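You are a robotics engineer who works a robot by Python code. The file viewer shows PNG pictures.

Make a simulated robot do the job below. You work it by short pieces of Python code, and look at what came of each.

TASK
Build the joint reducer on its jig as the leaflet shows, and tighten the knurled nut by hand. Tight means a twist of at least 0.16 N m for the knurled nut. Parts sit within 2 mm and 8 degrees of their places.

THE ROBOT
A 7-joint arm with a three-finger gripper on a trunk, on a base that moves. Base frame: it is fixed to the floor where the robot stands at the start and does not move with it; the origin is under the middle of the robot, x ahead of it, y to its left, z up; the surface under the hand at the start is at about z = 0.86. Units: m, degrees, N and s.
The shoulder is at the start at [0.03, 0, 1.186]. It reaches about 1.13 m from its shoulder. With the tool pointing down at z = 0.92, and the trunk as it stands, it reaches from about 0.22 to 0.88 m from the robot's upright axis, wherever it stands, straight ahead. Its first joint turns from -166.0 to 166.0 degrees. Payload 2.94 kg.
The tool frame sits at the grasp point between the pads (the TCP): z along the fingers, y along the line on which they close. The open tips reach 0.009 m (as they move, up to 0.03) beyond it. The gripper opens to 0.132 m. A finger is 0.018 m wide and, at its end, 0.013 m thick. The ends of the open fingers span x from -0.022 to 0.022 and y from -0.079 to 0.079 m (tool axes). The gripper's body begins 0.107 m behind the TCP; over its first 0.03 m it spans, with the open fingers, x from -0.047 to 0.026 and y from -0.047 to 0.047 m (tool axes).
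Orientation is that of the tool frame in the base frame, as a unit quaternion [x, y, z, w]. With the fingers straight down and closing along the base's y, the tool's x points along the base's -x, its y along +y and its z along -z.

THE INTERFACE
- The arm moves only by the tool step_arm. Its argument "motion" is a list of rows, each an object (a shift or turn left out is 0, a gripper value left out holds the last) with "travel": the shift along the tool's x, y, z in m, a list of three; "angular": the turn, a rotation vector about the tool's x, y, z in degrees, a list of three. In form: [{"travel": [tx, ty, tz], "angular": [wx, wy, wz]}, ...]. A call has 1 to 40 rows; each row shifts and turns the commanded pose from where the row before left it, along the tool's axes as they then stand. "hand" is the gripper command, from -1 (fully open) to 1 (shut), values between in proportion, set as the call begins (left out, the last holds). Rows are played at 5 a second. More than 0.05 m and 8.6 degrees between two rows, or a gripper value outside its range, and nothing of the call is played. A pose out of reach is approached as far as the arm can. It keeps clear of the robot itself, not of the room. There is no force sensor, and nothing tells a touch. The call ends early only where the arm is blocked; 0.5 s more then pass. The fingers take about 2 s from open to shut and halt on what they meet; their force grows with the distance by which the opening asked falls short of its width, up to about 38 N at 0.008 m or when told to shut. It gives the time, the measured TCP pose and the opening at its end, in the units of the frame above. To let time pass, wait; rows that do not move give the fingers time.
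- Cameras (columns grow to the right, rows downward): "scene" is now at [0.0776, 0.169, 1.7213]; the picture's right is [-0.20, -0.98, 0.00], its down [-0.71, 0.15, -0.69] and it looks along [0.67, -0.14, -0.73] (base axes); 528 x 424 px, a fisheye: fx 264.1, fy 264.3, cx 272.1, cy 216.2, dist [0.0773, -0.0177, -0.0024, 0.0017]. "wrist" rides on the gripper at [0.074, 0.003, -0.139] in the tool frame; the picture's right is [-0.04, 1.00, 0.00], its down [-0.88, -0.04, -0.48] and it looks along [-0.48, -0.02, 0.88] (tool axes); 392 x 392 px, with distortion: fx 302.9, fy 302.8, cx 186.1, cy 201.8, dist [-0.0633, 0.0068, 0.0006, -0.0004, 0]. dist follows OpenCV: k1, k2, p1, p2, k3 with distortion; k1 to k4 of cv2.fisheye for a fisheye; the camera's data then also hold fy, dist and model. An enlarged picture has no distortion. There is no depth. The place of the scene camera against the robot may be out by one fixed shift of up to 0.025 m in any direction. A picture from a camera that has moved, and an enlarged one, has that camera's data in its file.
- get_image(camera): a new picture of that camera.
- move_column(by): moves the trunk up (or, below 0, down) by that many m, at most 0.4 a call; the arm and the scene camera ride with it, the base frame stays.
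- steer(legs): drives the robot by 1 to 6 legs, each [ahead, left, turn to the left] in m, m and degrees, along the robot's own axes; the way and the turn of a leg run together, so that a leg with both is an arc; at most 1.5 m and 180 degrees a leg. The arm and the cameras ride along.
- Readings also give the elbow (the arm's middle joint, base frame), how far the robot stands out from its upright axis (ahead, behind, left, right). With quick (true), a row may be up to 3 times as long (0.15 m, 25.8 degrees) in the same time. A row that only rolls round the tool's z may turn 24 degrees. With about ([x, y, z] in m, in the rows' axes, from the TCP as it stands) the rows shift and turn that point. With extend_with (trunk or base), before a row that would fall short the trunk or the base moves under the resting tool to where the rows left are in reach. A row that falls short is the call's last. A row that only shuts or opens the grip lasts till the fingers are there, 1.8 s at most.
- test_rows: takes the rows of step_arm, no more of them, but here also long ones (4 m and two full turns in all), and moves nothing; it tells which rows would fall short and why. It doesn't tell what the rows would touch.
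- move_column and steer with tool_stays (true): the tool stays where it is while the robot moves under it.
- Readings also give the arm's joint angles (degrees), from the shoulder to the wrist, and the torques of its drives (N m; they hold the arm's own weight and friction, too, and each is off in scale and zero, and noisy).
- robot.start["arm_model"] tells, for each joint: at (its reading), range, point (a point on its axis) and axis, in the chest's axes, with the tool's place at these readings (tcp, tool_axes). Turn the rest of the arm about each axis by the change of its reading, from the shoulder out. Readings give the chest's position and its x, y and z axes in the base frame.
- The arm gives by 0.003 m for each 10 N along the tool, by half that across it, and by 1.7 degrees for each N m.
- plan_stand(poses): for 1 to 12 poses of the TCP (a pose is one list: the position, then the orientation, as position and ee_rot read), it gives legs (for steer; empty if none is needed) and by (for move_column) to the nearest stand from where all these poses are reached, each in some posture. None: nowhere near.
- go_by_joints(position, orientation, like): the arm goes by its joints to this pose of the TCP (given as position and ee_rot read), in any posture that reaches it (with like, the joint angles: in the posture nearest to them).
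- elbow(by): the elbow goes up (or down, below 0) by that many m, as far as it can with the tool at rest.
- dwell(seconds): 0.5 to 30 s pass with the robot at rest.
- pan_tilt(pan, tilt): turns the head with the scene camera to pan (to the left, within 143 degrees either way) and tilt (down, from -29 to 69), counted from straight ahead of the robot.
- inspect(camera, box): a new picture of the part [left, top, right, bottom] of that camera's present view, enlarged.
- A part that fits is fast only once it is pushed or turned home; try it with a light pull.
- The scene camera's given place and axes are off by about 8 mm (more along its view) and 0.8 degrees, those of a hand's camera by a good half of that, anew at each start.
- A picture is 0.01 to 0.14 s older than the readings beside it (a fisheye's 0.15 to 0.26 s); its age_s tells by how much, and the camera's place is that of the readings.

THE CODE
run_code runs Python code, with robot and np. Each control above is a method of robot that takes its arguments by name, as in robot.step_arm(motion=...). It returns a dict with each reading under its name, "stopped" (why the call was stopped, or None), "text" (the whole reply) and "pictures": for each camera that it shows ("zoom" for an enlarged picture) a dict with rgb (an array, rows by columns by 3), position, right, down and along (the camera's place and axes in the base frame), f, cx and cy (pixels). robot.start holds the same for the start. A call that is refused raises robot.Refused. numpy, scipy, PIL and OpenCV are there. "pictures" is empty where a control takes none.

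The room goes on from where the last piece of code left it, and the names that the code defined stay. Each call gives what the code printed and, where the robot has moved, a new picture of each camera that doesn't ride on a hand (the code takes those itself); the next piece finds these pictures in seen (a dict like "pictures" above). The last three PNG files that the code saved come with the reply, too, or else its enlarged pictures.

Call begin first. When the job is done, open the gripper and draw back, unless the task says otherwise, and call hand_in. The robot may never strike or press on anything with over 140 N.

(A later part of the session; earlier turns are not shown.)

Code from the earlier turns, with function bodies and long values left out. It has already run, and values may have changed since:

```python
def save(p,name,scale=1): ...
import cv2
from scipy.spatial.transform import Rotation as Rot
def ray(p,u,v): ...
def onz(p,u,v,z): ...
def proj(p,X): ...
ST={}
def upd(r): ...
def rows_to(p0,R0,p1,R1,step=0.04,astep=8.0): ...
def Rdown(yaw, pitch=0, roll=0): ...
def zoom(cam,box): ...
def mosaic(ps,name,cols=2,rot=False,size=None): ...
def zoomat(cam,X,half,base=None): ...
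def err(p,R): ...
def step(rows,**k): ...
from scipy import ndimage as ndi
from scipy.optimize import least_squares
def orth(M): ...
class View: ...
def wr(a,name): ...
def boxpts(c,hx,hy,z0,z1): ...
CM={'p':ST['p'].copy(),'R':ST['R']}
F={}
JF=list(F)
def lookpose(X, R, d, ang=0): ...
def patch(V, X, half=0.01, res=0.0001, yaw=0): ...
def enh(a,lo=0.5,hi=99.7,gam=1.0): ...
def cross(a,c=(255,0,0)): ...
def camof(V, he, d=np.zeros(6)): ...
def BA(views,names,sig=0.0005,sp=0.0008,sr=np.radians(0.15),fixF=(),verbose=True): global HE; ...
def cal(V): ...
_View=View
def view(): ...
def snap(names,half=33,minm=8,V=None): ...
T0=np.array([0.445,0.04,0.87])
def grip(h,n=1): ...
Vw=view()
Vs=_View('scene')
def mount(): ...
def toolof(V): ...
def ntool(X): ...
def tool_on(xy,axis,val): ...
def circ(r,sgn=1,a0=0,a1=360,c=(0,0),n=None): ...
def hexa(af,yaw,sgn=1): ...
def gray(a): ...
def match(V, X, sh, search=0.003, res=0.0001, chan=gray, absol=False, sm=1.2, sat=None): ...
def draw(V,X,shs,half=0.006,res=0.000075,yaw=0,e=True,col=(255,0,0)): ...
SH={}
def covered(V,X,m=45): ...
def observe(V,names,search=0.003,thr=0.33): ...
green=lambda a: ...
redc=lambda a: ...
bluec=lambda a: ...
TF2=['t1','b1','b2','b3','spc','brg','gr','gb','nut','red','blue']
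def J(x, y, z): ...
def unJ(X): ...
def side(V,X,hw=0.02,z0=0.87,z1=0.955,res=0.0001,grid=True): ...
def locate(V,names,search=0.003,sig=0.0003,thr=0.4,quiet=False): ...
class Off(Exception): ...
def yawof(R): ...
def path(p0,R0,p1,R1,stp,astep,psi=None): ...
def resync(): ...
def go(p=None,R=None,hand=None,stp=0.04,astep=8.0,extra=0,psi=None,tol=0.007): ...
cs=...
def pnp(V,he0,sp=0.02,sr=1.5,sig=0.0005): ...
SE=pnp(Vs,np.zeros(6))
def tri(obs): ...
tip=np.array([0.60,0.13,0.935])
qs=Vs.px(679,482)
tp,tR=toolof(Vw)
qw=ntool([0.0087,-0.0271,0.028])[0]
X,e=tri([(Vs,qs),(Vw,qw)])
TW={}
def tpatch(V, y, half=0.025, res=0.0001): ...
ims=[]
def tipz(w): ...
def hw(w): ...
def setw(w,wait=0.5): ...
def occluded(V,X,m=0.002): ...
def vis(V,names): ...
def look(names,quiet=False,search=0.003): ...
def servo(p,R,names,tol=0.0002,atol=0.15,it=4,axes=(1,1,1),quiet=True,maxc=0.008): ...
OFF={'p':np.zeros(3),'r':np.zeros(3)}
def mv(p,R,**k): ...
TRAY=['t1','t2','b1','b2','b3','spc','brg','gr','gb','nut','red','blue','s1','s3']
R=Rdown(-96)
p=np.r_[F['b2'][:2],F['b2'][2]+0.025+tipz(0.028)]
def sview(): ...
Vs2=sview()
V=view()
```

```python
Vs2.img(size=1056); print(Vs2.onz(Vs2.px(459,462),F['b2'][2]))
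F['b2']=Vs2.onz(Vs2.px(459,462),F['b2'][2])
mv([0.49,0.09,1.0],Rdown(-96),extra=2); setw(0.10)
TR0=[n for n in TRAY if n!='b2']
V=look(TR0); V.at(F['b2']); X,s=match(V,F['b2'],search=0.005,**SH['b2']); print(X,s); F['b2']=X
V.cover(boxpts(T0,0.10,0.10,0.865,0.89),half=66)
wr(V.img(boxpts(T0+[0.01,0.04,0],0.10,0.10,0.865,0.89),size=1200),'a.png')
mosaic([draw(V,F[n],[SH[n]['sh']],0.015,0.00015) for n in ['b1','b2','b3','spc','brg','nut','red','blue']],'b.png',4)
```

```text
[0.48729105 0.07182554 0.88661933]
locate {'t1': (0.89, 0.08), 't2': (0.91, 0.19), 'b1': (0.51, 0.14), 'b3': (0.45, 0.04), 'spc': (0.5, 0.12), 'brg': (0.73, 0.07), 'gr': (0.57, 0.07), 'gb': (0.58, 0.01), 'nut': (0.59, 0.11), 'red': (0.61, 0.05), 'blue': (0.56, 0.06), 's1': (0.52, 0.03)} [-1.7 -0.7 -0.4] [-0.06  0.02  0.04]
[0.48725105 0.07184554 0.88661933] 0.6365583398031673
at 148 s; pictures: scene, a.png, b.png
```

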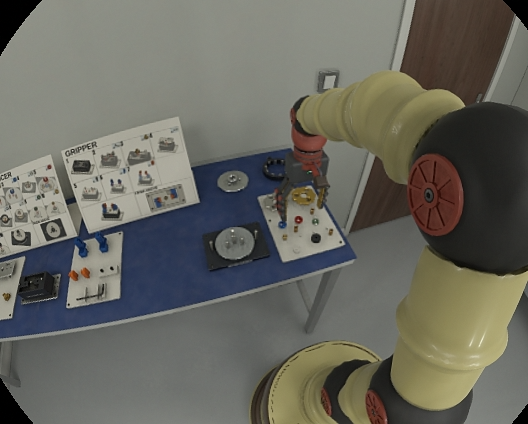

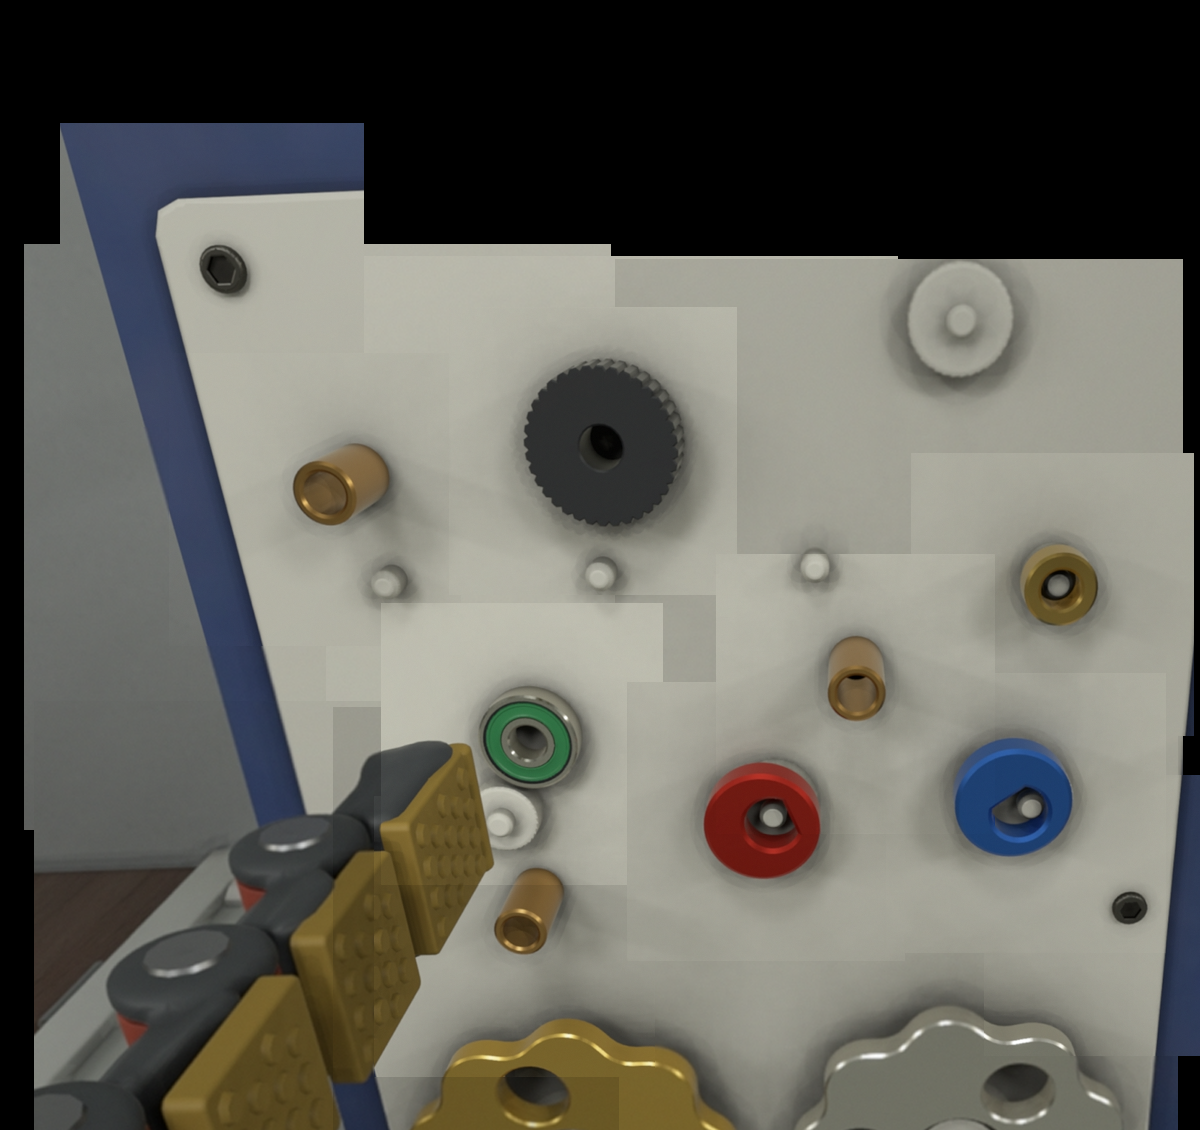

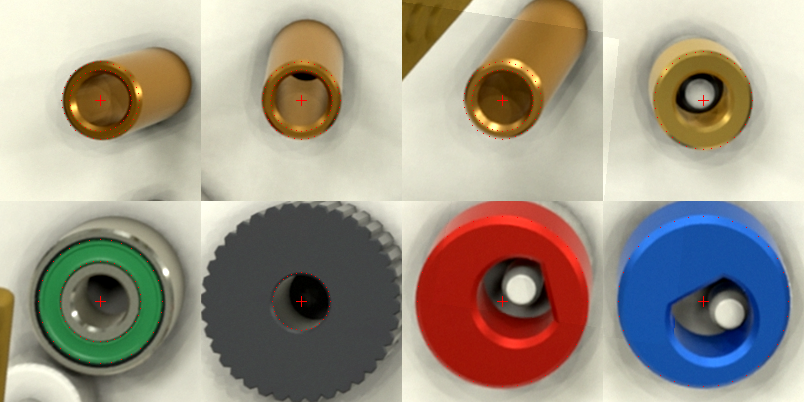

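```python
def refind(V,n,search=0.004):
    if not covered(V,F[n]): V.at(F[n])
    X,s=match(V,F[n],search=search,**SH[n]); print('refind',n,((X-F[n])*1000).round(2),round(s,2)); return X,s
def fingers(V,w=None):
    pass
setw(0.024)
R=Rdown(-4); YO=-0.0005
def tcp_for(X,R,ztip,w,yo=0.0):
    # tool pose that has X on the grip's centre line with the tips at ztip
    return np.r_[X[:2],ztip+tipz(w)]-R.apply([0,YO+yo,0])
p=tcp_for(F['b2'],R,F['b2'][2]+0.012,0.024)
mv(p+[0,0,0.04],R); mv(p,R,extra=2)
V=servo(p,R,TR0); X,s=refind(V,'b2')
Vs2=sview(); Vs2.at(F['b2'],half=44)
mosaic([V.base,draw(V,X,[SH['b2']['sh']],0.025,0.0001),Vs2.tiles[0]],'a.png',3,size=528)
```

```text
servo [ 2.18 -0.12 -1.21] [-0.25 -0.1   0.19] ['b3', 'brg', 'gr', 'nut', 'red']
servo [-0.52 -0.38 -0.62] [ 0.31  0.16 -0.3 ] ['b3', 'brg', 'gr', 'nut', 'red']
servo [-0.3  -0.06  1.18] [-0.47 -0.24  0.21] ['b3', 'brg', 'gr', 'nut', 'red']
servo [ 0.43  0.01 -0.91] [0.23 0.12 0.22] ['b3', 'brg', 'gr', 'nut', 'red']
servo [-0.32  0.36  0.83] [ 0.09  0.06 -0.31] ['b3', 'brg', 'gr', 'nut', 'red']
refind b2 [-0.14 -0.14  0.  ] 0.53
at 156 s; pictures: scene, a.png
```

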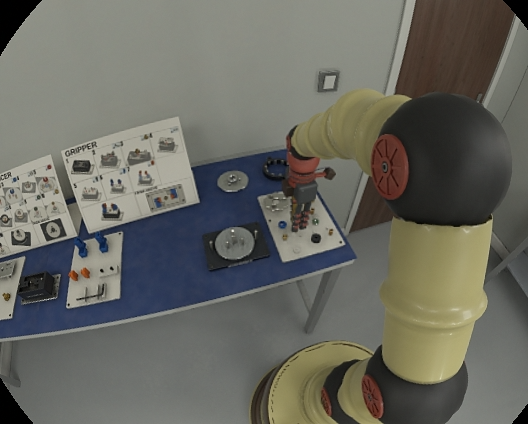

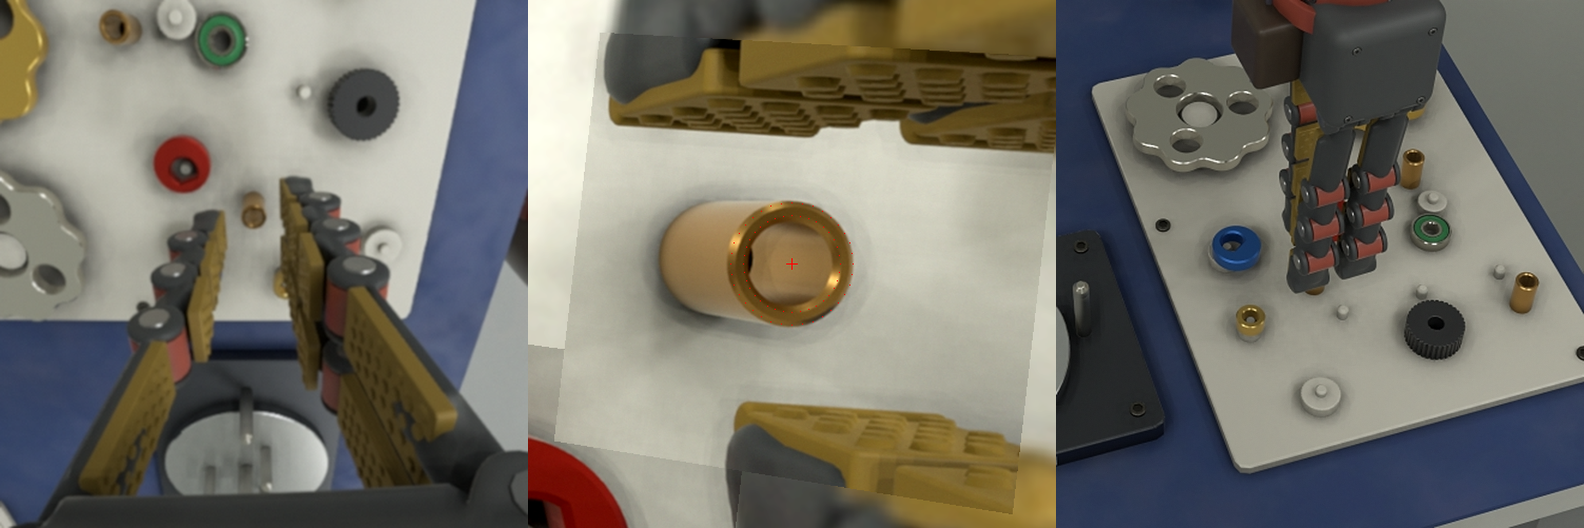

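```python
NS=['b3','brg','gr','nut','red']
def rel(V): 
    X,s=match(V,F['b2'],search=0.003,**SH['b2']); return V.Rt.inv().apply(X-V.p)*1000
p0=CM['p'].copy(); out=[]
for d in ([0,0,0],[0.3,0,0],[0.6,0,0],[0.9,0,0],[0.6,0,0],[0.3,0,0],[0,0,0],[0,0.4,0],[0,0.8,0],[0,0,0],[0,0,1],[0,0,2],[0,0,0]):
    go(p0+np.array(d)/1000,extra=2,tol=0.012); V=look(NS,quiet=True)
    print(d,((V.p-p)*1000).round(2),np.degrees((V.Rt*R.inv()).as_rotvec()).round(2),((ST['p']-p)*1000).round(1),ST['r']['chest position'][2])
```

```text
[0, 0, 0] [ 0.31 -0.31 -0.71] [-0.1  -0.07  0.3 ] [ 1.1 -1.3 -0.3] 1.005
[0.3, 0, 0] [ 0.32 -0.32 -0.72] [-0.09 -0.07  0.3 ] [ 1.1 -1.4 -0.3] 1.005
[0.6, 0, 0] [ 1.1  -0.32 -0.16] [-0.18 -0.02  0.3 ] [ 1.8 -1.7  0.5] 1.005
[0.9, 0, 0] [ 1.09 -0.35 -0.17] [-0.17 -0.03  0.3 ] [ 1.8 -1.8  0.5] 1.005
[0.6, 0, 0] [ 1.08 -0.36 -0.2 ] [-0.17 -0.03  0.3 ] [ 1.8 -1.8  0.5] 1.005
[0.3, 0, 0] [ 0.77  0.23 -0.32] [-0.15  0.04  0.28] [ 1.4 -1.2  0.4] 1.005
[0, 0, 0] [ 0.8   0.2  -0.24] [-0.14  0.05  0.29] [ 1.4 -1.2  0.5] 1.005
[0, 0.4, 0] [ 0.82  0.2  -0.29] [-0.13  0.05  0.28] [ 1.4 -1.2  0.4] 1.005
[0, 0.8, 0] [ 0.07  0.78 -0.61] [-0.15 -0.09  0.29] [ 1.1 -0.  -0.7] 1.005
[0, 0, 0] [ 0.47 -0.35 -0.11] [-0.15 -0.04  0.29] [ 1.8 -2.1  0.2] 1.005
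[0, 0, 1] [0.25 0.01 0.42] [-0.16 -0.06  0.32] [ 1.6 -1.7  0.7] 1.005
[0, 0, 2] [0.12 0.29 2.  ] [-0.15 -0.    0.29] [ 0.7 -1.2  2.9] 1.005
[0, 0, 0] [ 0.23 -0.43 -0.62] [-0.16 -0.04  0.32] [ 0.7 -1.   0.6] 1.005
at 165 s; pictures: scene, 623_zoom.png, 624_zoom.png, 625_zoom.png
```

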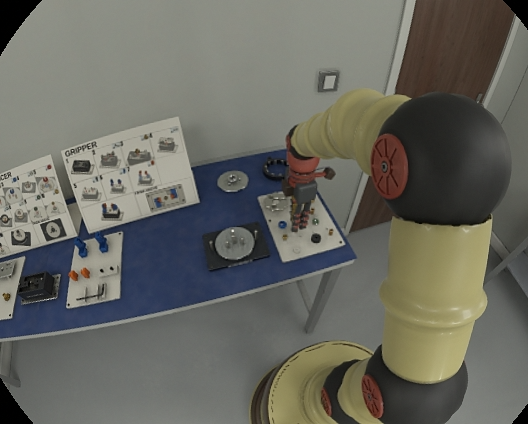

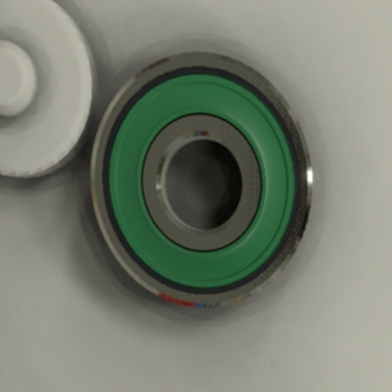

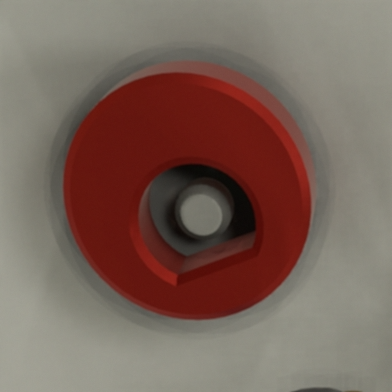

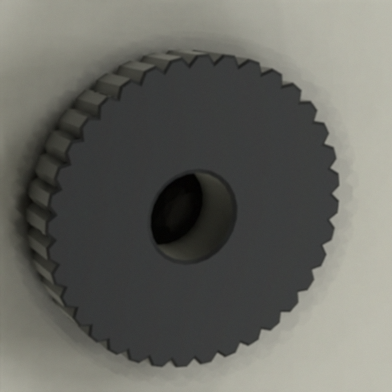

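```python
def servo(p,R,names,tol=0.00035,ztol=0.0007,atol=0.35,it=5,quiet=True,maxc=0.008,at=None,lookf=None):
    # at: a point in tool axes whose place is what counts
    at=np.zeros(3) if at is None else np.array(at)
    for i in range(it+1):
        V=(lookf or look)(names,quiet=quiet); a=(R*V.Rt.inv()).as_rotvec(); e=np.array(p)+R.apply(at)-V.p-V.Rt.apply(at)
        print('servo',(e*1000).round(2),np.degrees(a).round(2),len(V.obs))
        V.e=e
        if (np.linalg.norm(e[:2])<tol and abs(e[2])<ztol and np.degrees(np.abs(a).max())<atol) or i==it: break
        assert np.linalg.norm(e)<maxc and len(V.obs)>=2
        g=1.0 if np.linalg.norm(e)>0.0015 else 0.75
        a=a*0.8*(np.degrees(np.abs(a))>atol*0.7); e=e*g-np.cross(a,R.apply(at))
        OFF['p']=OFF['p']+e; OFF['r']=OFF['r']+a
        go(CM['p']+e,Rot.from_rotvec(a)*CM['R'],extra=2,tol=0.012)
    return V
pg=tcp_for(F['b2'],R,F['b2'][2]-0.0115,0.024,yo=0.0004)
mv(pg,R,stp=0.008,extra=2)
V=servo(pg,R,TR0,tol=0.0005); X,s=refind(V,'b2')
assert np.linalg.norm(X-F['b2'])<0.001 and s>0.4
Vg0=V
for w in (0.016,0.012,0.006):
    print(w,setw(w))
Vg=look(TR0); X,s=refind(Vg,'b2'); Vg.at(F['b2']-[0,0,0.011])
wr(Vg.img(boxpts(F['b2'],0.02,0.02,0.865,0.89),size=900),'a.png')
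print('in tool',Vg.Rt.inv().apply(X-Vg.p)*1000)
```

```text
servo [0.01 0.32 0.4 ] [ 0.2   0.05 -0.32] 5
refind b2 [-0.28 -0.14  0.  ] 0.41
0.016 0.0156
0.012 0.0117
0.006 0.0105
locate {'b3': (0.47, 0.02), 'brg': (0.86, 0.08), 'gr': (0.57, 0.09), 'nut': (0.57, 0.08), 'red': (0.55, 0.22)} [-1.7 -0.  -0.8] [-0.13  0.01 -0.05]
refind b2 [ 1.3  -0.38  0.  ] 0.34
in tool [-0.96864908  0.02678898 16.28940684]
at 171 s; pictures: scene, a.png
```

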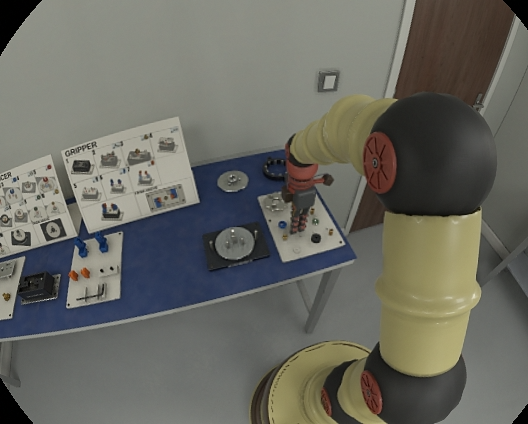

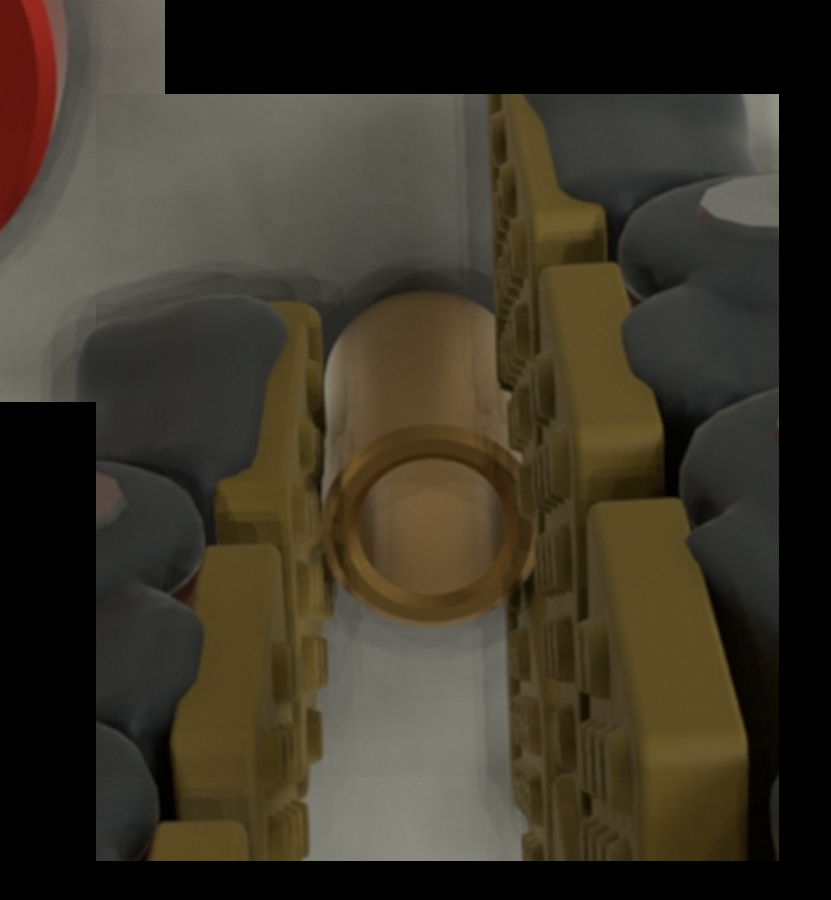

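```python
mv(pg+[0,0,0.012],R,stp=0.006); mv(pg+[0,0,0.06],R,extra=2); print(ST['w'])
def tview(V):
    # the same pictures, in a frame that rides with the tool: x = -tool x, y = tool y, z = -tool z (TCP at the origin)
    import copy
    T=copy.copy(V); t,Rm=mount(); D=np.diag([-1.,1,-1]); T.C=D@t; T.R=D@Rm; return T
DD=np.array([-1.,1,-1])
def held_view(pts,half=33):
    V=view(); T=tview(V)
    for X in pts: T.at(np.array(X)*DD,half)
    return T
def radial(V,X,r0,r1,a0=0,a1=360,chan=gray,res=0.00005):
    P=chan(patch(V,X,r1+0.0005,res)); n=P.shape[0]//2; rs=np.arange(r0,r1,res); a=np.radians(np.linspace(a0,a1,120))
    I=ndi.map_coordinates(P,[n-np.outer(rs,np.sin(a))/res,n+np.outer(rs,np.cos(a))/res],order=1)
    g=np.abs(ndi.gaussian_filter1d(I,1.5,axis=0,order=1)).mean(1)
    pk=[i for i in range(1,len(g)-1) if g[i]>g[i-1] and g[i]>=g[i+1] and g[i]>0.25*g.max()]
    return [(round(rs[i]*1000,2),round(float(g[i]),2)) for i in pk]
T=held_view([[0,0,0.022]])
X0=np.array([0,0,-0.0163])
X,s=match(T,X0,np.r_[circ(0.0060,1,-70,70),circ(0.0042)],0.002,0.00005,absol=True); print(X*1000,s,radial(T,X,0.003,0.007))
Xb,sb=match(T,X-[0,0,0.022],circ(0.0060,1,110,250),0.002,0.00005,absol=True); print(Xb*1000,sb)
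mosaic([draw(T,X,[circ(0.006),circ(0.0042)],0.012,0.00004),draw(T,Xb,[circ(0.006)],0.012,0.00004)],'a.png',2)
# same measure on the standing bushing before the grasp
Xs,s=match(Vg0,F['b2'],np.r_[circ(0.0060),circ(0.0042)],0.002,0.00005,absol=True); print(radial(Vg0,Xs,0.003,0.007))
Xsb,s=match(Vg0,Xs-[0,0,0.022],circ(0.0060,1,110,250),0.002,0.00005,absol=True); print((Xsb-Xs)*1000,Vg0.Rt.inv().apply(Xs-Vg0.p)*1000)
```

```text
0.0105
[  0.25  -0.09 -16.3 ] 0.5242271362896291 [(np.float64(3.95), 3.48), (np.float64(6.0), 5.93)]
[  0.97  -0.02 -38.3 ] 0.7411364893834013
[(np.float64(3.25), 0.86), (np.float64(3.95), 3.11), (np.float64(5.0), 2.73), (np.float64(5.85), 3.08)]
[  0.85  -0.18 -22.  ] [ 0.52741759  0.26296674 15.91001662]
at 172 s; pictures: scene, a.png
```

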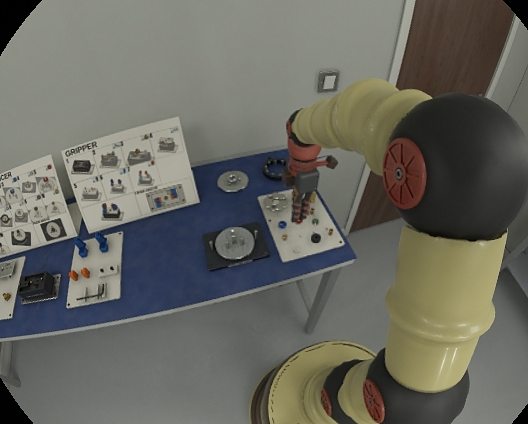

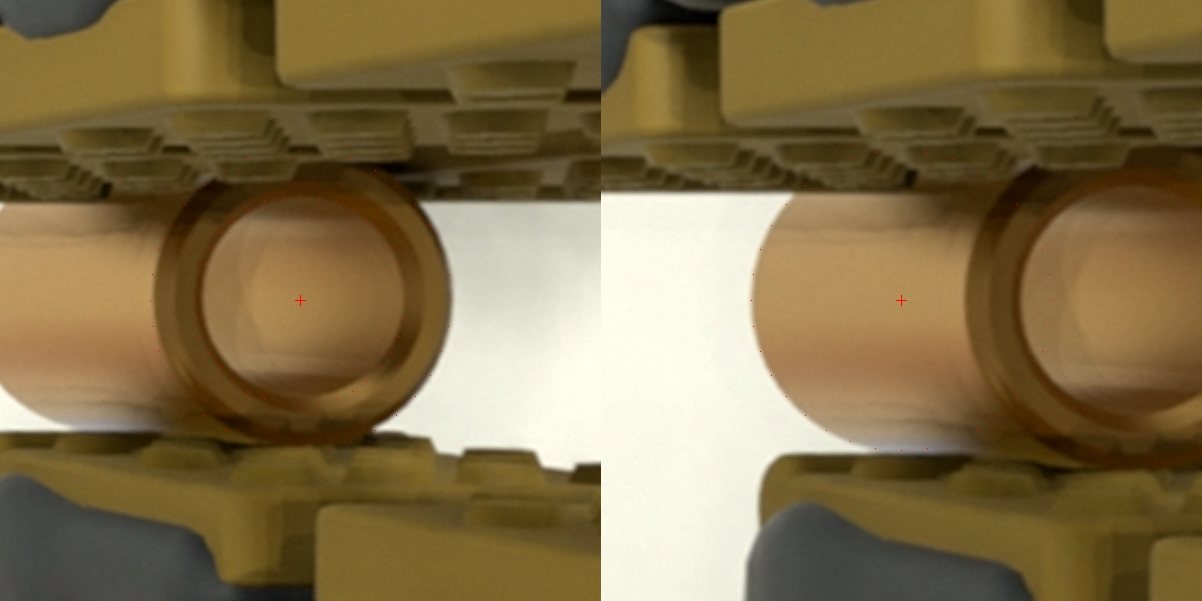

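```python
def rectd(P,x0,x1,y0,y1): return np.hypot(max(x0-P[0],0,P[0]-x1),max(y0-P[1],0,P[1]-y1))
def clear(p,R,w,obs):
    # obs: name,(x,y,ztop),radius ; the smallest side clearance of the fingers, in mm
    out={}; zt=p[2]-tipz(w)
    for n,X,r in obs:
        if X[2]<zt-0.001: continue
        P=R.inv().apply(np.array(X)-p); hi=X[2]>zt+0.009; th=0.020 if hi else 0.0135; ex=0.002 if hi else 0
        y=P[1]-YO; Q=(P[0],y)
        d=min(rectd(Q,-0.009-ex,0.009+ex,-w/2-th,-w/2),rectd(Q,0.004-ex,0.022+ex,w/2,w/2+th),rectd(Q,-0.022-ex,-0.004+ex,w/2,w/2+th))-r
        out[n]=round(d*1000,1)
    return out
PIN={'p1':J(-22.15,12.75,0.9106),'p2':J(22.1,12.72,0.9106),'p3':J(-0.04,-25.57,0.9106)}
def jigobs(excl=()):
    o=[('shD',J(0,0,0.9175),0.006),('sh',J(0,0,0.9474),0.004),('d1',F['d1'],0.004),('d2',F['d2'],0.004)]+[(n,PIN[n],0.0038) for n in PIN]+[('B'+n,np.r_[PIN[n][:2],0.9028],0.006) for n in PIN]
    return [x for x in o if x[0] not in excl]
HB=np.array([-0.00025,-0.00009,0.0373])
def pose_for(X,R,H): return np.array(X)-R.apply(H)
pp=pose_for(np.r_[PIN['p1'][:2],0.884],R,HB)
for w in (0.0105,0.02): print(clear(pp,R,w,jigobs(['p1','Bp1'])))
mv([pg[0],pg[1],1.01],R); ph=pose_for(PIN['p1']+[0,0,0.005],R,HB)
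mv([ph[0],ph[1],1.01],R,extra=1)
JIG=['s1','s2','s3','s4','d1','d2','p1','p2','p3','sh']
V=servo(np.r_[ph[:2],1.0],R,JIG,tol=0.001,ztol=0.002,it=2,maxc=0.02)
mv(ph,R,stp=0.015,extra=2)
V=servo(ph,R,JIG,at=HB,quiet=False)
V.at(PIN['p1']); Vs2=sview(); Vs2.at(PIN['p1'],44)
mosaic([V.base,V.tiles[-1],Vs2.tiles[0]],'a.png',3,size=528)
```

```text
{'shD': np.float64(4.9), 'sh': np.float64(6.9), 'd1': np.float64(22.7), 'd2': np.float64(64.4), 'p2': np.float64(17.7), 'p3': np.float64(12.9), 'Bp2': np.float64(17.4), 'Bp3': np.float64(17.2)}
{'shD': np.float64(4.9), 'sh': np.float64(6.9), 'd1': np.float64(25.8), 'd2': np.float64(66.0), 'p2': np.float64(19.6), 'p3': np.float64(9.3), 'Bp2': np.float64(19.2), 'Bp3': np.float64(13.3)}
servo [ -0.41  -1.78 -10.03] [-0.13  0.05 -0.33] 3
servo [ 0.22  0.04 -0.43] [-0.16 -0.1  -0.36] 3
servo [0.33 0.93 0.24] [-0.21 -0.11  0.13] 3
locate {'s1': (0.56, 0.01), 's3': (0.63, 0.02), 'd2': (0.45, 0.01)} [ 0.9  1.1 -0.8] [ 0.08 -0.06 -0.06]
servo [-0.86  3.24  5.77] [-0.22 -0.19  0.09] 3
locate {'s1': (0.55, 0.01), 's3': (0.63, 0.01)} [ 0.2  0.5 -0.8] [ 0.03 -0.01  0.03]
servo [ 0.33 -1.63  3.33] [-0.25 -0.09  0.16] 2
locate {'s1': (0.56, 0.01), 's3': (0.63, 0.0)} [0.3 0.2 0. ] [ 0.02 -0.02 -0.03]
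servo [-0.29  1.2   0.16] [0.29 0.06 0.15] 2
locate {'s1': (0.55, 0.01), 's3': (0.62, 0.01)} [-0.9 -0.3  0.3] [-0.02  0.05 -0.07]
servo [-0.93  0.09 -0.12] [-0.23  0.07  0.16] 2
locate {'s1': (0.56, 0.04), 's3': (0.63, 0.04), 'p2': (0.4, 0.06)} [-0.1  0.7 -0.4] [-0.02  0.06  0.01]
servo [-0.43 -0.73  0.46] [-0.15  0.14  0.17] 3
locate {'s1': (0.56, 0.01), 's3': (0.63, 0.0)} [0.2 1.2 0.2] [ 0.06 -0.01 -0.02]
servo [-0.28  0.2  -0.21] [-0.25  0.22  0.18] 2
at 182 s; pictures: scene, a.png
```

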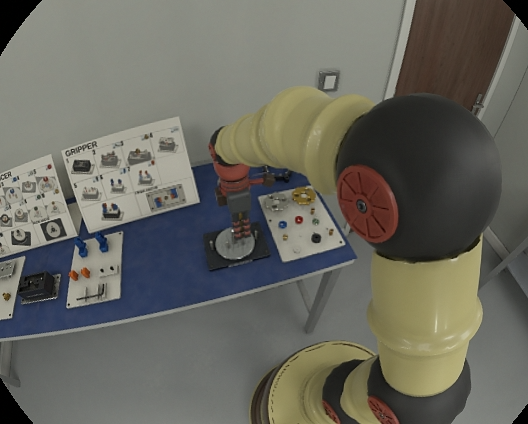

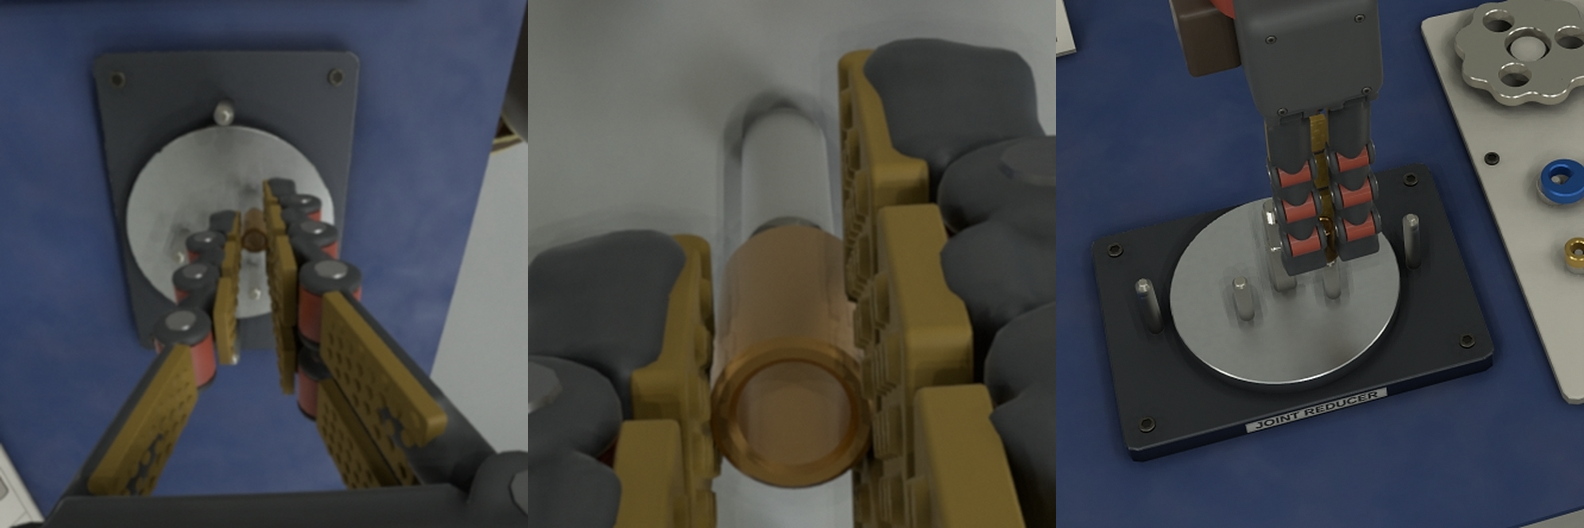

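```python
_servo=servo
def servo(p,R,names,**k):
    assert np.linalg.norm(CM['p']-OFF['p']-np.array(p))<0.0005, 'mv first'
    return _servo(p,R,names,**k)
print(OFF, CM['p']-OFF['p']-ph, ST['w'])
def held_bush(z=0.0163,show=True):
    T=held_view([[0,0,0.022]])
    X,s=match(T,np.array([0,0,-z]),np.r_[circ(0.00595,1,-70,70),circ(0.00595,1,140,220,n=30),circ(0.004)],0.002,0.00005,absol=True)
    Xb,sb=match(T,X-[0,0,0.022],circ(0.0060,1,120,240),0.002,0.00005,absol=True)
    print('top',(X*DD*1000).round(2),round(s,2),'bottom arc',((Xb-X)*DD*1000).round(2),round(sb,2),'(upright: -0.8, 0)',radial(T,X,0.0035,0.007))
    if show: mosaic([draw(T,X,[circ(0.006),circ(0.004)],0.012,0.00005),draw(T,Xb,[circ(0.006)],0.012,0.00005)],'b.png',2)
    return X*DD,Xb*DD
Xt,Xb=held_bush()
```

```text
{'p': array([-0.00099889, -0.00200898,  0.00040092]), 'r': array([-0.00024401,  0.0020136 , -0.00320365])} [0. 0. 0.] 0.0105
top [-0.88 -0.13 16.3 ] 0.55 bottom arc [-0.05  0.38 22.  ] 0.47 (upright: -0.8, 0) [(np.float64(4.0), 2.96), (np.float64(5.6), 1.6), (np.float64(5.95), 5.25), (np.float64(6.7), 1.35)]
at 182 s; pictures: b.png
```

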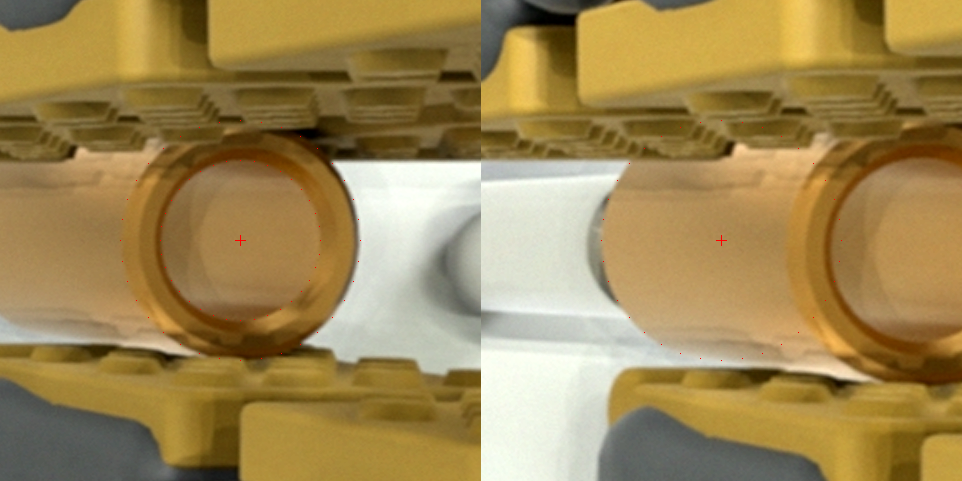

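```python
def upright(R,axis):
    a=np.array(axis,float); a/=np.linalg.norm(a); v=np.cross(a,[0,0,1]); return R*Rot.from_rotvec(v)
HB=np.array([0.00025,0.00025,0.0364]); R2=upright(R,[0.6,0.35,21]); print(R2.apply([0.6,0.35,21]))
def lower(X,Rr,H,zs,names,tol=0.0003,stp=0.003,chk=None):
    for z in zs:
        p=pose_for(np.r_[X[:2],z],Rr,H); mv(p,Rr,stp=stp,extra=2)
        V=look(names,quiet=True); e=np.r_[X[:2],z]-V.p-V.Rt.apply(H)
        print('z %.1f'%(z*1000),'err',(e*1000).round(2),np.degrees((Rr*V.Rt.inv()).as_rotvec()).round(2),len(V.obs),'w',ST['w'],ST['r']['joint torques'][1:4])
        if chk: chk(V)
        if e[2]<-0.0016: print('blocked?'); return V,False
    return V,True
ph=pose_for(PIN['p1']+[0,0,0.003],R2,HB); mv(ph,R2,extra=2)
V=servo(ph,R2,JIG,at=HB,tol=0.0004,it=6)
V,ok=lower(PIN['p1'],R2,HB,[0.9085,0.905,0.900],JIG)
Xt,Xb=held_bush(0.0154)
Vs2=sview(); Vs2.at(PIN['p1'],44); save(Vs2.tiles[0],'a.png',1.5)
```

```text
[ -0.00010463   0.00007126 -21.01148495]
servo [0.75 0.38 0.36] [-0.47 -0.05  0.16] 3
servo [0.17 0.26 0.25] [ 0.31 -0.12  0.15] 2
z 908.5 err [ 0.35 -0.18 -0.01] [0.44 0.07 0.16] 2 w 0.0105 [-18.45, -19.33, -11.83]
z 905.0 err [0.31 0.25 0.08] [0.31 0.05 0.16] 3 w 0.0105 [-18.64, -19.97, -12.66]
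z 900.0 err [ 0.35 -0.13  0.3 ] [ 0.47 -0.12  0.16] 3 w 0.0105 [-18.14, -18.68, -11.0]
top [-0.47 -0.09 15.4 ] 0.5 bottom arc [-0.14  0.29 22.  ] 0.5 (upright: -0.8, 0) [(np.float64(3.95), 1.8), (np.float64(4.75), 1.07), (np.float64(5.2), 1.31), (np.float64(5.5), 2.03), (np.float64(5.95), 3.75), (np.float64(6.65), 1.34)]
at 186 s; pictures: scene, b.png, a.png
```

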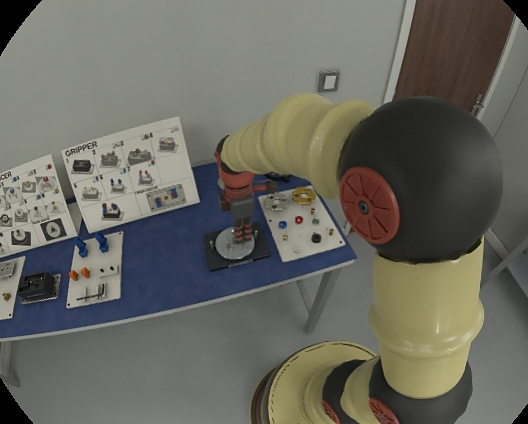

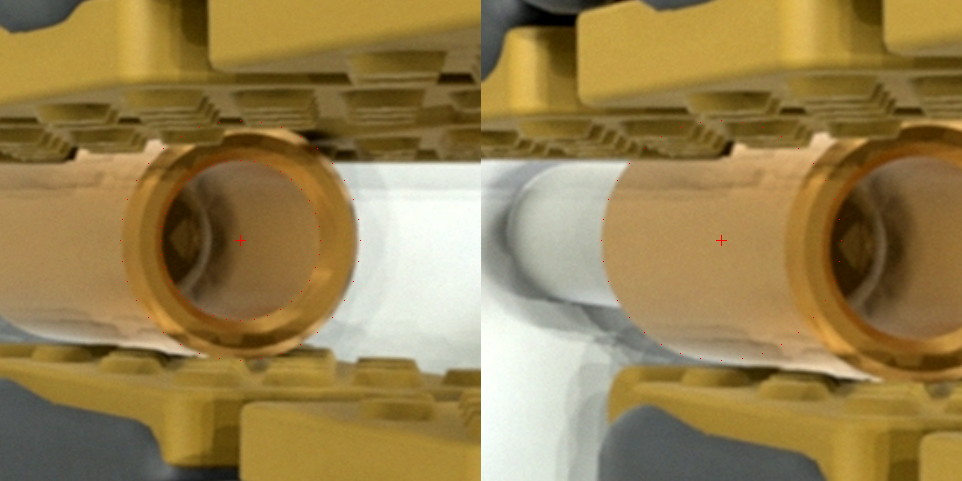

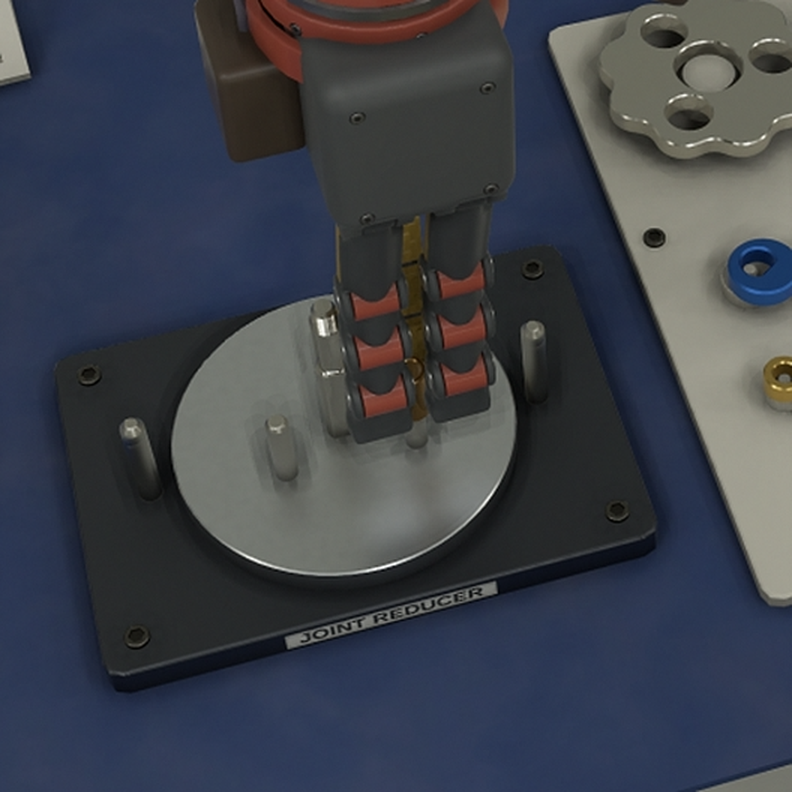

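```python
V,ok=lower(PIN['p1'],R2,HB,[0.892,0.885,0.882],JIG)
Xt,Xb=held_bush(0.0154,False)
if ok:
    V,ok=lower(PIN['p1'],R2,HB,[0.8805],JIG)
    print(setw(0.018))
    pr=CM['p']-OFF['p']; mv(pr+[0,0,0.03],R2,stp=0.008); mv([pr[0],pr[1],1.0],R,extra=2); setw(0.05)
    V=look(JIG); V.at(PIN['p1']-[0,0,0.012]); Vs2=sview(); Vs2.at(PIN['p1'],44)
    mosaic([side(V,PIN['p1'],0.02,0.87,0.92),side(Vs2,PIN['p1'],0.02,0.87,0.92),Vs2.tiles[0]],'a.png',3)
```

```text
z 892.0 err [ 0.17 -0.1   0.9 ] [0.31 0.04 0.07] 4 w 0.0105 [-18.55, -19.17, -10.98]
z 885.0 err [ 0.19 -0.1   0.6 ] [0.29 0.07 0.03] 5 w 0.0105 [-18.03, -19.06, -11.33]
z 882.0 err [ 0.17 -0.1   0.52] [0.17 0.09 0.  ] 4 w 0.0105 [-18.28, -19.04, -11.32]
top [-1.38 -0.32 15.4 ] 0.32 bottom arc [ 0.76  0.55 22.  ] 0.46 (upright: -0.8, 0) [(np.float64(3.65), 1.67), (np.float64(4.0), 2.28), (np.float64(4.8), 1.22), (np.float64(5.5), 2.02), (np.float64(5.9), 2.02), (np.float64(6.4), 1.38), (np.float64(6.65), 1.28)]
z 880.5 err [ 0.17 -0.11 -0.85] [ 0.21  0.08 -0.01] 5 w 0.0105 [-16.34, -17.95, -10.45]
0.0176
locate {'s1': (0.54, 0.01), 's2': (0.53, 0.08), 's3': (0.58, 0.06), 'd2': (0.43, 0.08), 'p1': (0.44, 0.05), 'sh': (0.47, 0.07)} [-0.7  1.9 -0.1] [-0.08 -0.03  0.11]
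at 195 s; pictures: scene, a.png
```

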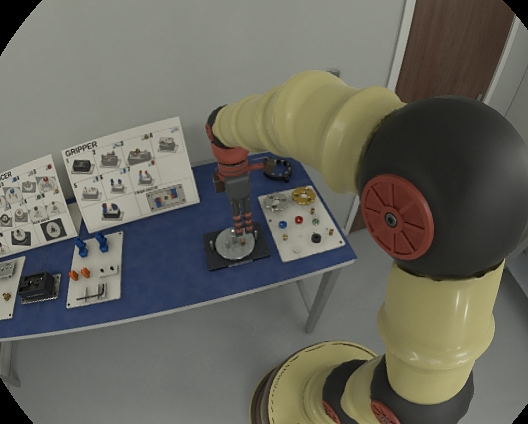

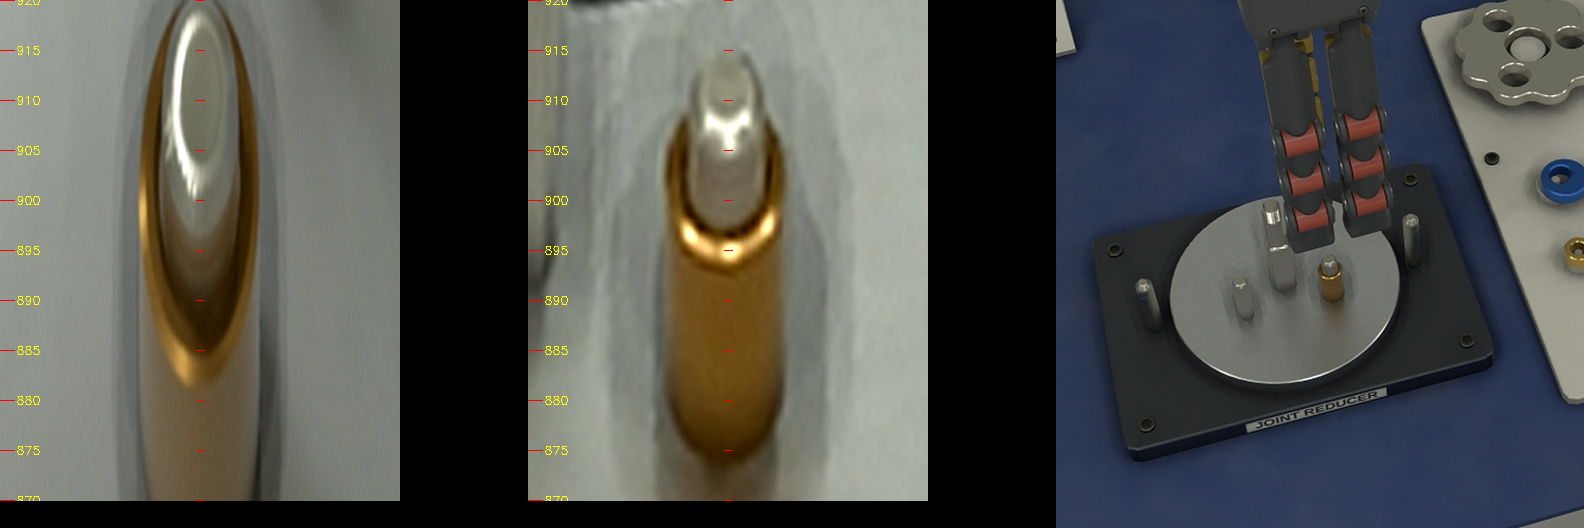

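```python
for n in ['b1','b2','b3']: SH[n]=dict(sh=np.r_[circ(0.00595),circ(0.004)],absol=True)
GONE={'b2'}
def tray(ex=()): return [n for n in TRAY if n not in GONE and n not in ex]
def here(): return CM['p']-OFF['p']
def hereR(): return Rot.from_rotvec(-OFF['r'])*CM['R']
def transit(p,R,z=1.0):
    h=here()
    if h[2]<z-0.002: mv([h[0],h[1],z],hereR(),stp=0.02)
    mv([p[0],p[1],max(z,p[2])],R,extra=1)
def pick_bush(n,yaw,depth=0.0105):
    R=Rdown(yaw); p=tcp_for(F[n],R,F[n][2]+0.012,0.024)
    transit(p,R); setw(0.024); mv(p,R,stp=0.02,extra=2)
    V=servo(p,R,tray([n]),tol=0.0007,ztol=0.001,it=3); X,s=refind(V,n)
    if s<0.4 or np.linalg.norm(X-F[n])>0.001: save(V.base,'a.png',2); raise Off('part not there')
    pg=tcp_for(X,R,F[n][2]-depth,0.024,yo=0.0004); mv(pg,R,stp=0.008,extra=2)
    V=servo(pg,R,tray([n]),tol=0.0006,ztol=0.001,it=3); X,s=refind(V,n)
    if s<0.4 or np.linalg.norm(X-F[n])>0.001: save(V.base,'a.png',2); raise Off('part not there')
    setw(0.013); print('w',setw(0.006))
    V=look(tray([n]),quiet=True); zt=V.p[2]-F[n][2]; print('top in tool z',zt)
    mv(pg+[0,0,0.012],R,stp=0.006); mv(pg+[0,0,0.05],R,extra=2); GONE.add(n); print('w',ST['w'])
    Xt,Xb=held_bush(zt)
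    return Xt,Xb
Xt,Xb=pick_bush('b3',-96)
```

```text
servo [-0.13 -0.23  0.17] [ 0.52 -0.27  0.07] 5
servo [-0.28 -0.05  0.69] [-0.   -0.03  0.08] 5
refind b3 [0.06 0.14 0.  ] 0.67
servo [1.36 0.04 0.97] [0.11 0.06 0.13] 3
servo [-0.87 -0.47 -0.51] [0.1  0.09 0.11] 3
servo [-0.61  0.52 -0.07] [0.06 0.1  0.11] 3
servo [0.04 0.08 0.47] [ 0.01 -0.05  0.16] 3
refind b3 [-0.02  0.22  0.  ] 0.56
w 0.01
top in tool z 0.016998132304760882
w 0.01
top [-0.43  0.04 17.  ] 0.57 bottom arc [-0.6  -0.04 22.  ] 0.75 (upright: -0.8, 0) [(np.float64(4.0), 4.99), (np.float64(4.4), 1.4), (np.float64(5.1), 2.39), (np.float64(5.65), 1.98), (np.float64(6.0), 4.86)]
at 211 s; pictures: scene, b.png
```

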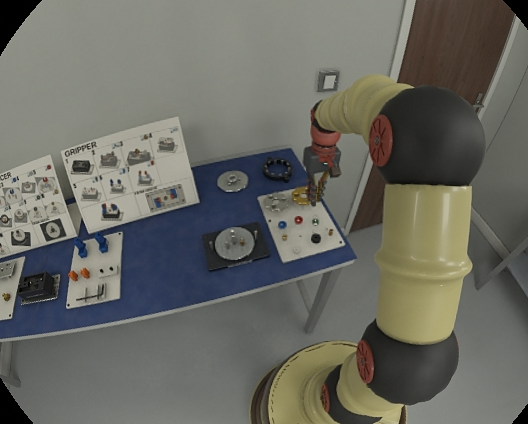

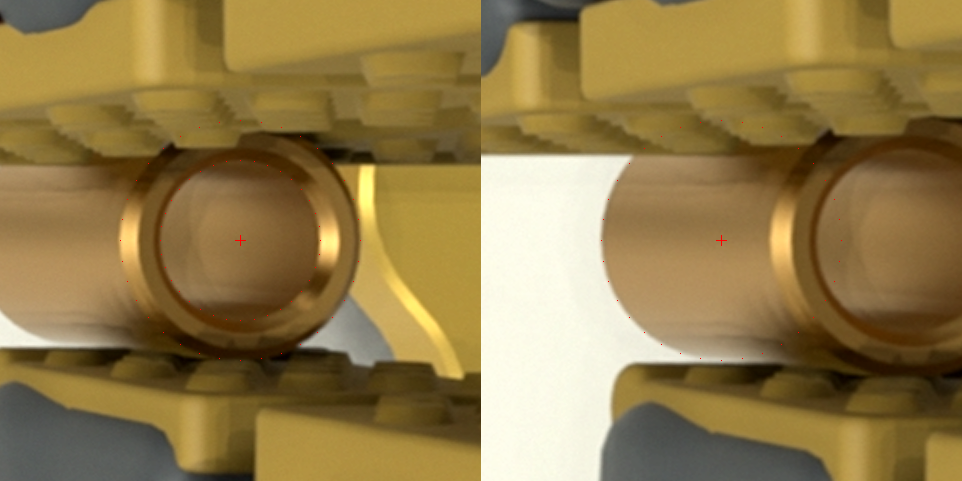

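```python
def place_bush(pn,yaw,Xt,Xb):
    R=Rdown(yaw); H=np.array([Xb[0]+0.00072,Xb[1],Xt[2]+0.0215]); ax=H-Xt; R2=upright(R,ax) if np.hypot(*ax[:2])>0.0003 else R
    X=PIN[pn]; c=clear(pose_for(np.r_[X[:2],0.881],R2,H),R2,0.018,jigobs([pn,'B'+pn])); print(c); assert min(c.values())>3
    ph=pose_for(X+[0,0,0.012],R2,H); transit(ph,R2); mv(ph,R2,stp=0.015,extra=2)
    names=[n for n in JIG if n!=pn]
    servo(ph,R2,names,at=H,tol=0.0008,ztol=0.001,it=3)
    ph=pose_for(X+[0,0,0.003],R2,H); mv(ph,R2,stp=0.005,extra=2)
    V=servo(ph,R2,names,at=H,tol=0.0004,it=7); assert np.linalg.norm(V.e[:2])<0.0007
    V,ok=lower(X,R2,H,[0.907,0.900],names); Xt2,_=held_bush(Xt[2])
    if not ok or np.linalg.norm(Xt2-Xt)>0.0006: raise Off('check')
    V,ok=lower(X,R2,H,[0.890,0.883,0.8808],names)
    if not ok: raise Off('check')
    setw(0.018); pr=here(); mv(pr+[0,0,0.03],R2,stp=0.008); mv([pr[0],pr[1],1.0],R,extra=2); setw(0.05)
    Vs2=sview(); Vs2.at(X,44)
    mosaic([side(Vs2,X,0.02,0.87,0.92),Vs2.tiles[0]],'a.png',2)
place_bush('p2',-124,Xt,Xb)
```

```text
{'shD': np.float64(4.8), 'sh': np.float64(6.8), 'd1': np.float64(56.7), 'd2': np.float64(13.4), 'p1': np.float64(10.0), 'p3': np.float64(19.2), 'Bp1': np.float64(7.8), 'Bp3': np.float64(17.0)}
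servo [-1.96  1.92 -0.26] [0.01 0.11 0.25] 4
servo [ 0.48 -0.83 -0.72] [0.07 0.1  0.26] 4
servo [ 0.94 -0.4  -0.03] [-0.05  0.04 -0.26] 4
servo [-0.32 -0.07  0.85] [-0.17 -0.03  0.28] 4
servo [-0.54  0.41  0.27] [-0.14  0.    0.27] 4
servo [ 0.1  -0.12  1.01] [-0.21 -0.04 -0.28] 4
servo [-0.53 -0.35 -0.45] [-0.07  0.4   0.25] 4
servo [ 0.46 -0.19 -0.03] [-0.32 -0.16 -0.28] 4
servo [ 0.31  0.36 -0.26] [ 0.04 -0.41  0.25] 4
servo [-0.23  0.22 -0.51] [ 0.19 -0.02  0.23] 4
z 907.0 err [-0.11 -0.16 -0.24] [ 0.2  -0.01  0.22] 4 w 0.01 [-19.48, -20.11, -12.01]
z 900.0 err [-0.16 -0.15  0.47] [ 0.26 -0.13  0.26] 4 w 0.01 [-19.09, -19.73, -11.77]
top [-0.45  0.06 17.  ] 0.54 bottom arc [-0.59  0.01 22.  ] 0.59 (upright: -0.8, 0) [(np.float64(4.0), 2.27), (np.float64(4.4), 1.41), (np.float64(4.85), 1.43), (np.float64(5.2), 2.08), (np.float64(5.5), 1.39), (np.float64(6.0), 3.84), (np.float64(6.4), 1.14)]
z 890.0 err [ 0.15  0.19 -0.5 ] [0.03 0.03 0.22] 4 w 0.01 [-19.06, -20.88, -13.62]
z 883.0 err [-0.14 -0.13  0.72] [ 0.16 -0.04  0.25] 4 w 0.01 [-19.76, -20.15, -11.87]
z 880.8 err [ 0.32 -0.03  0.28] [0.14 0.02 0.22] 4 w 0.01 [-19.82, -20.23, -12.22]
at 233 s; pictures: scene, b.png, a.png
```

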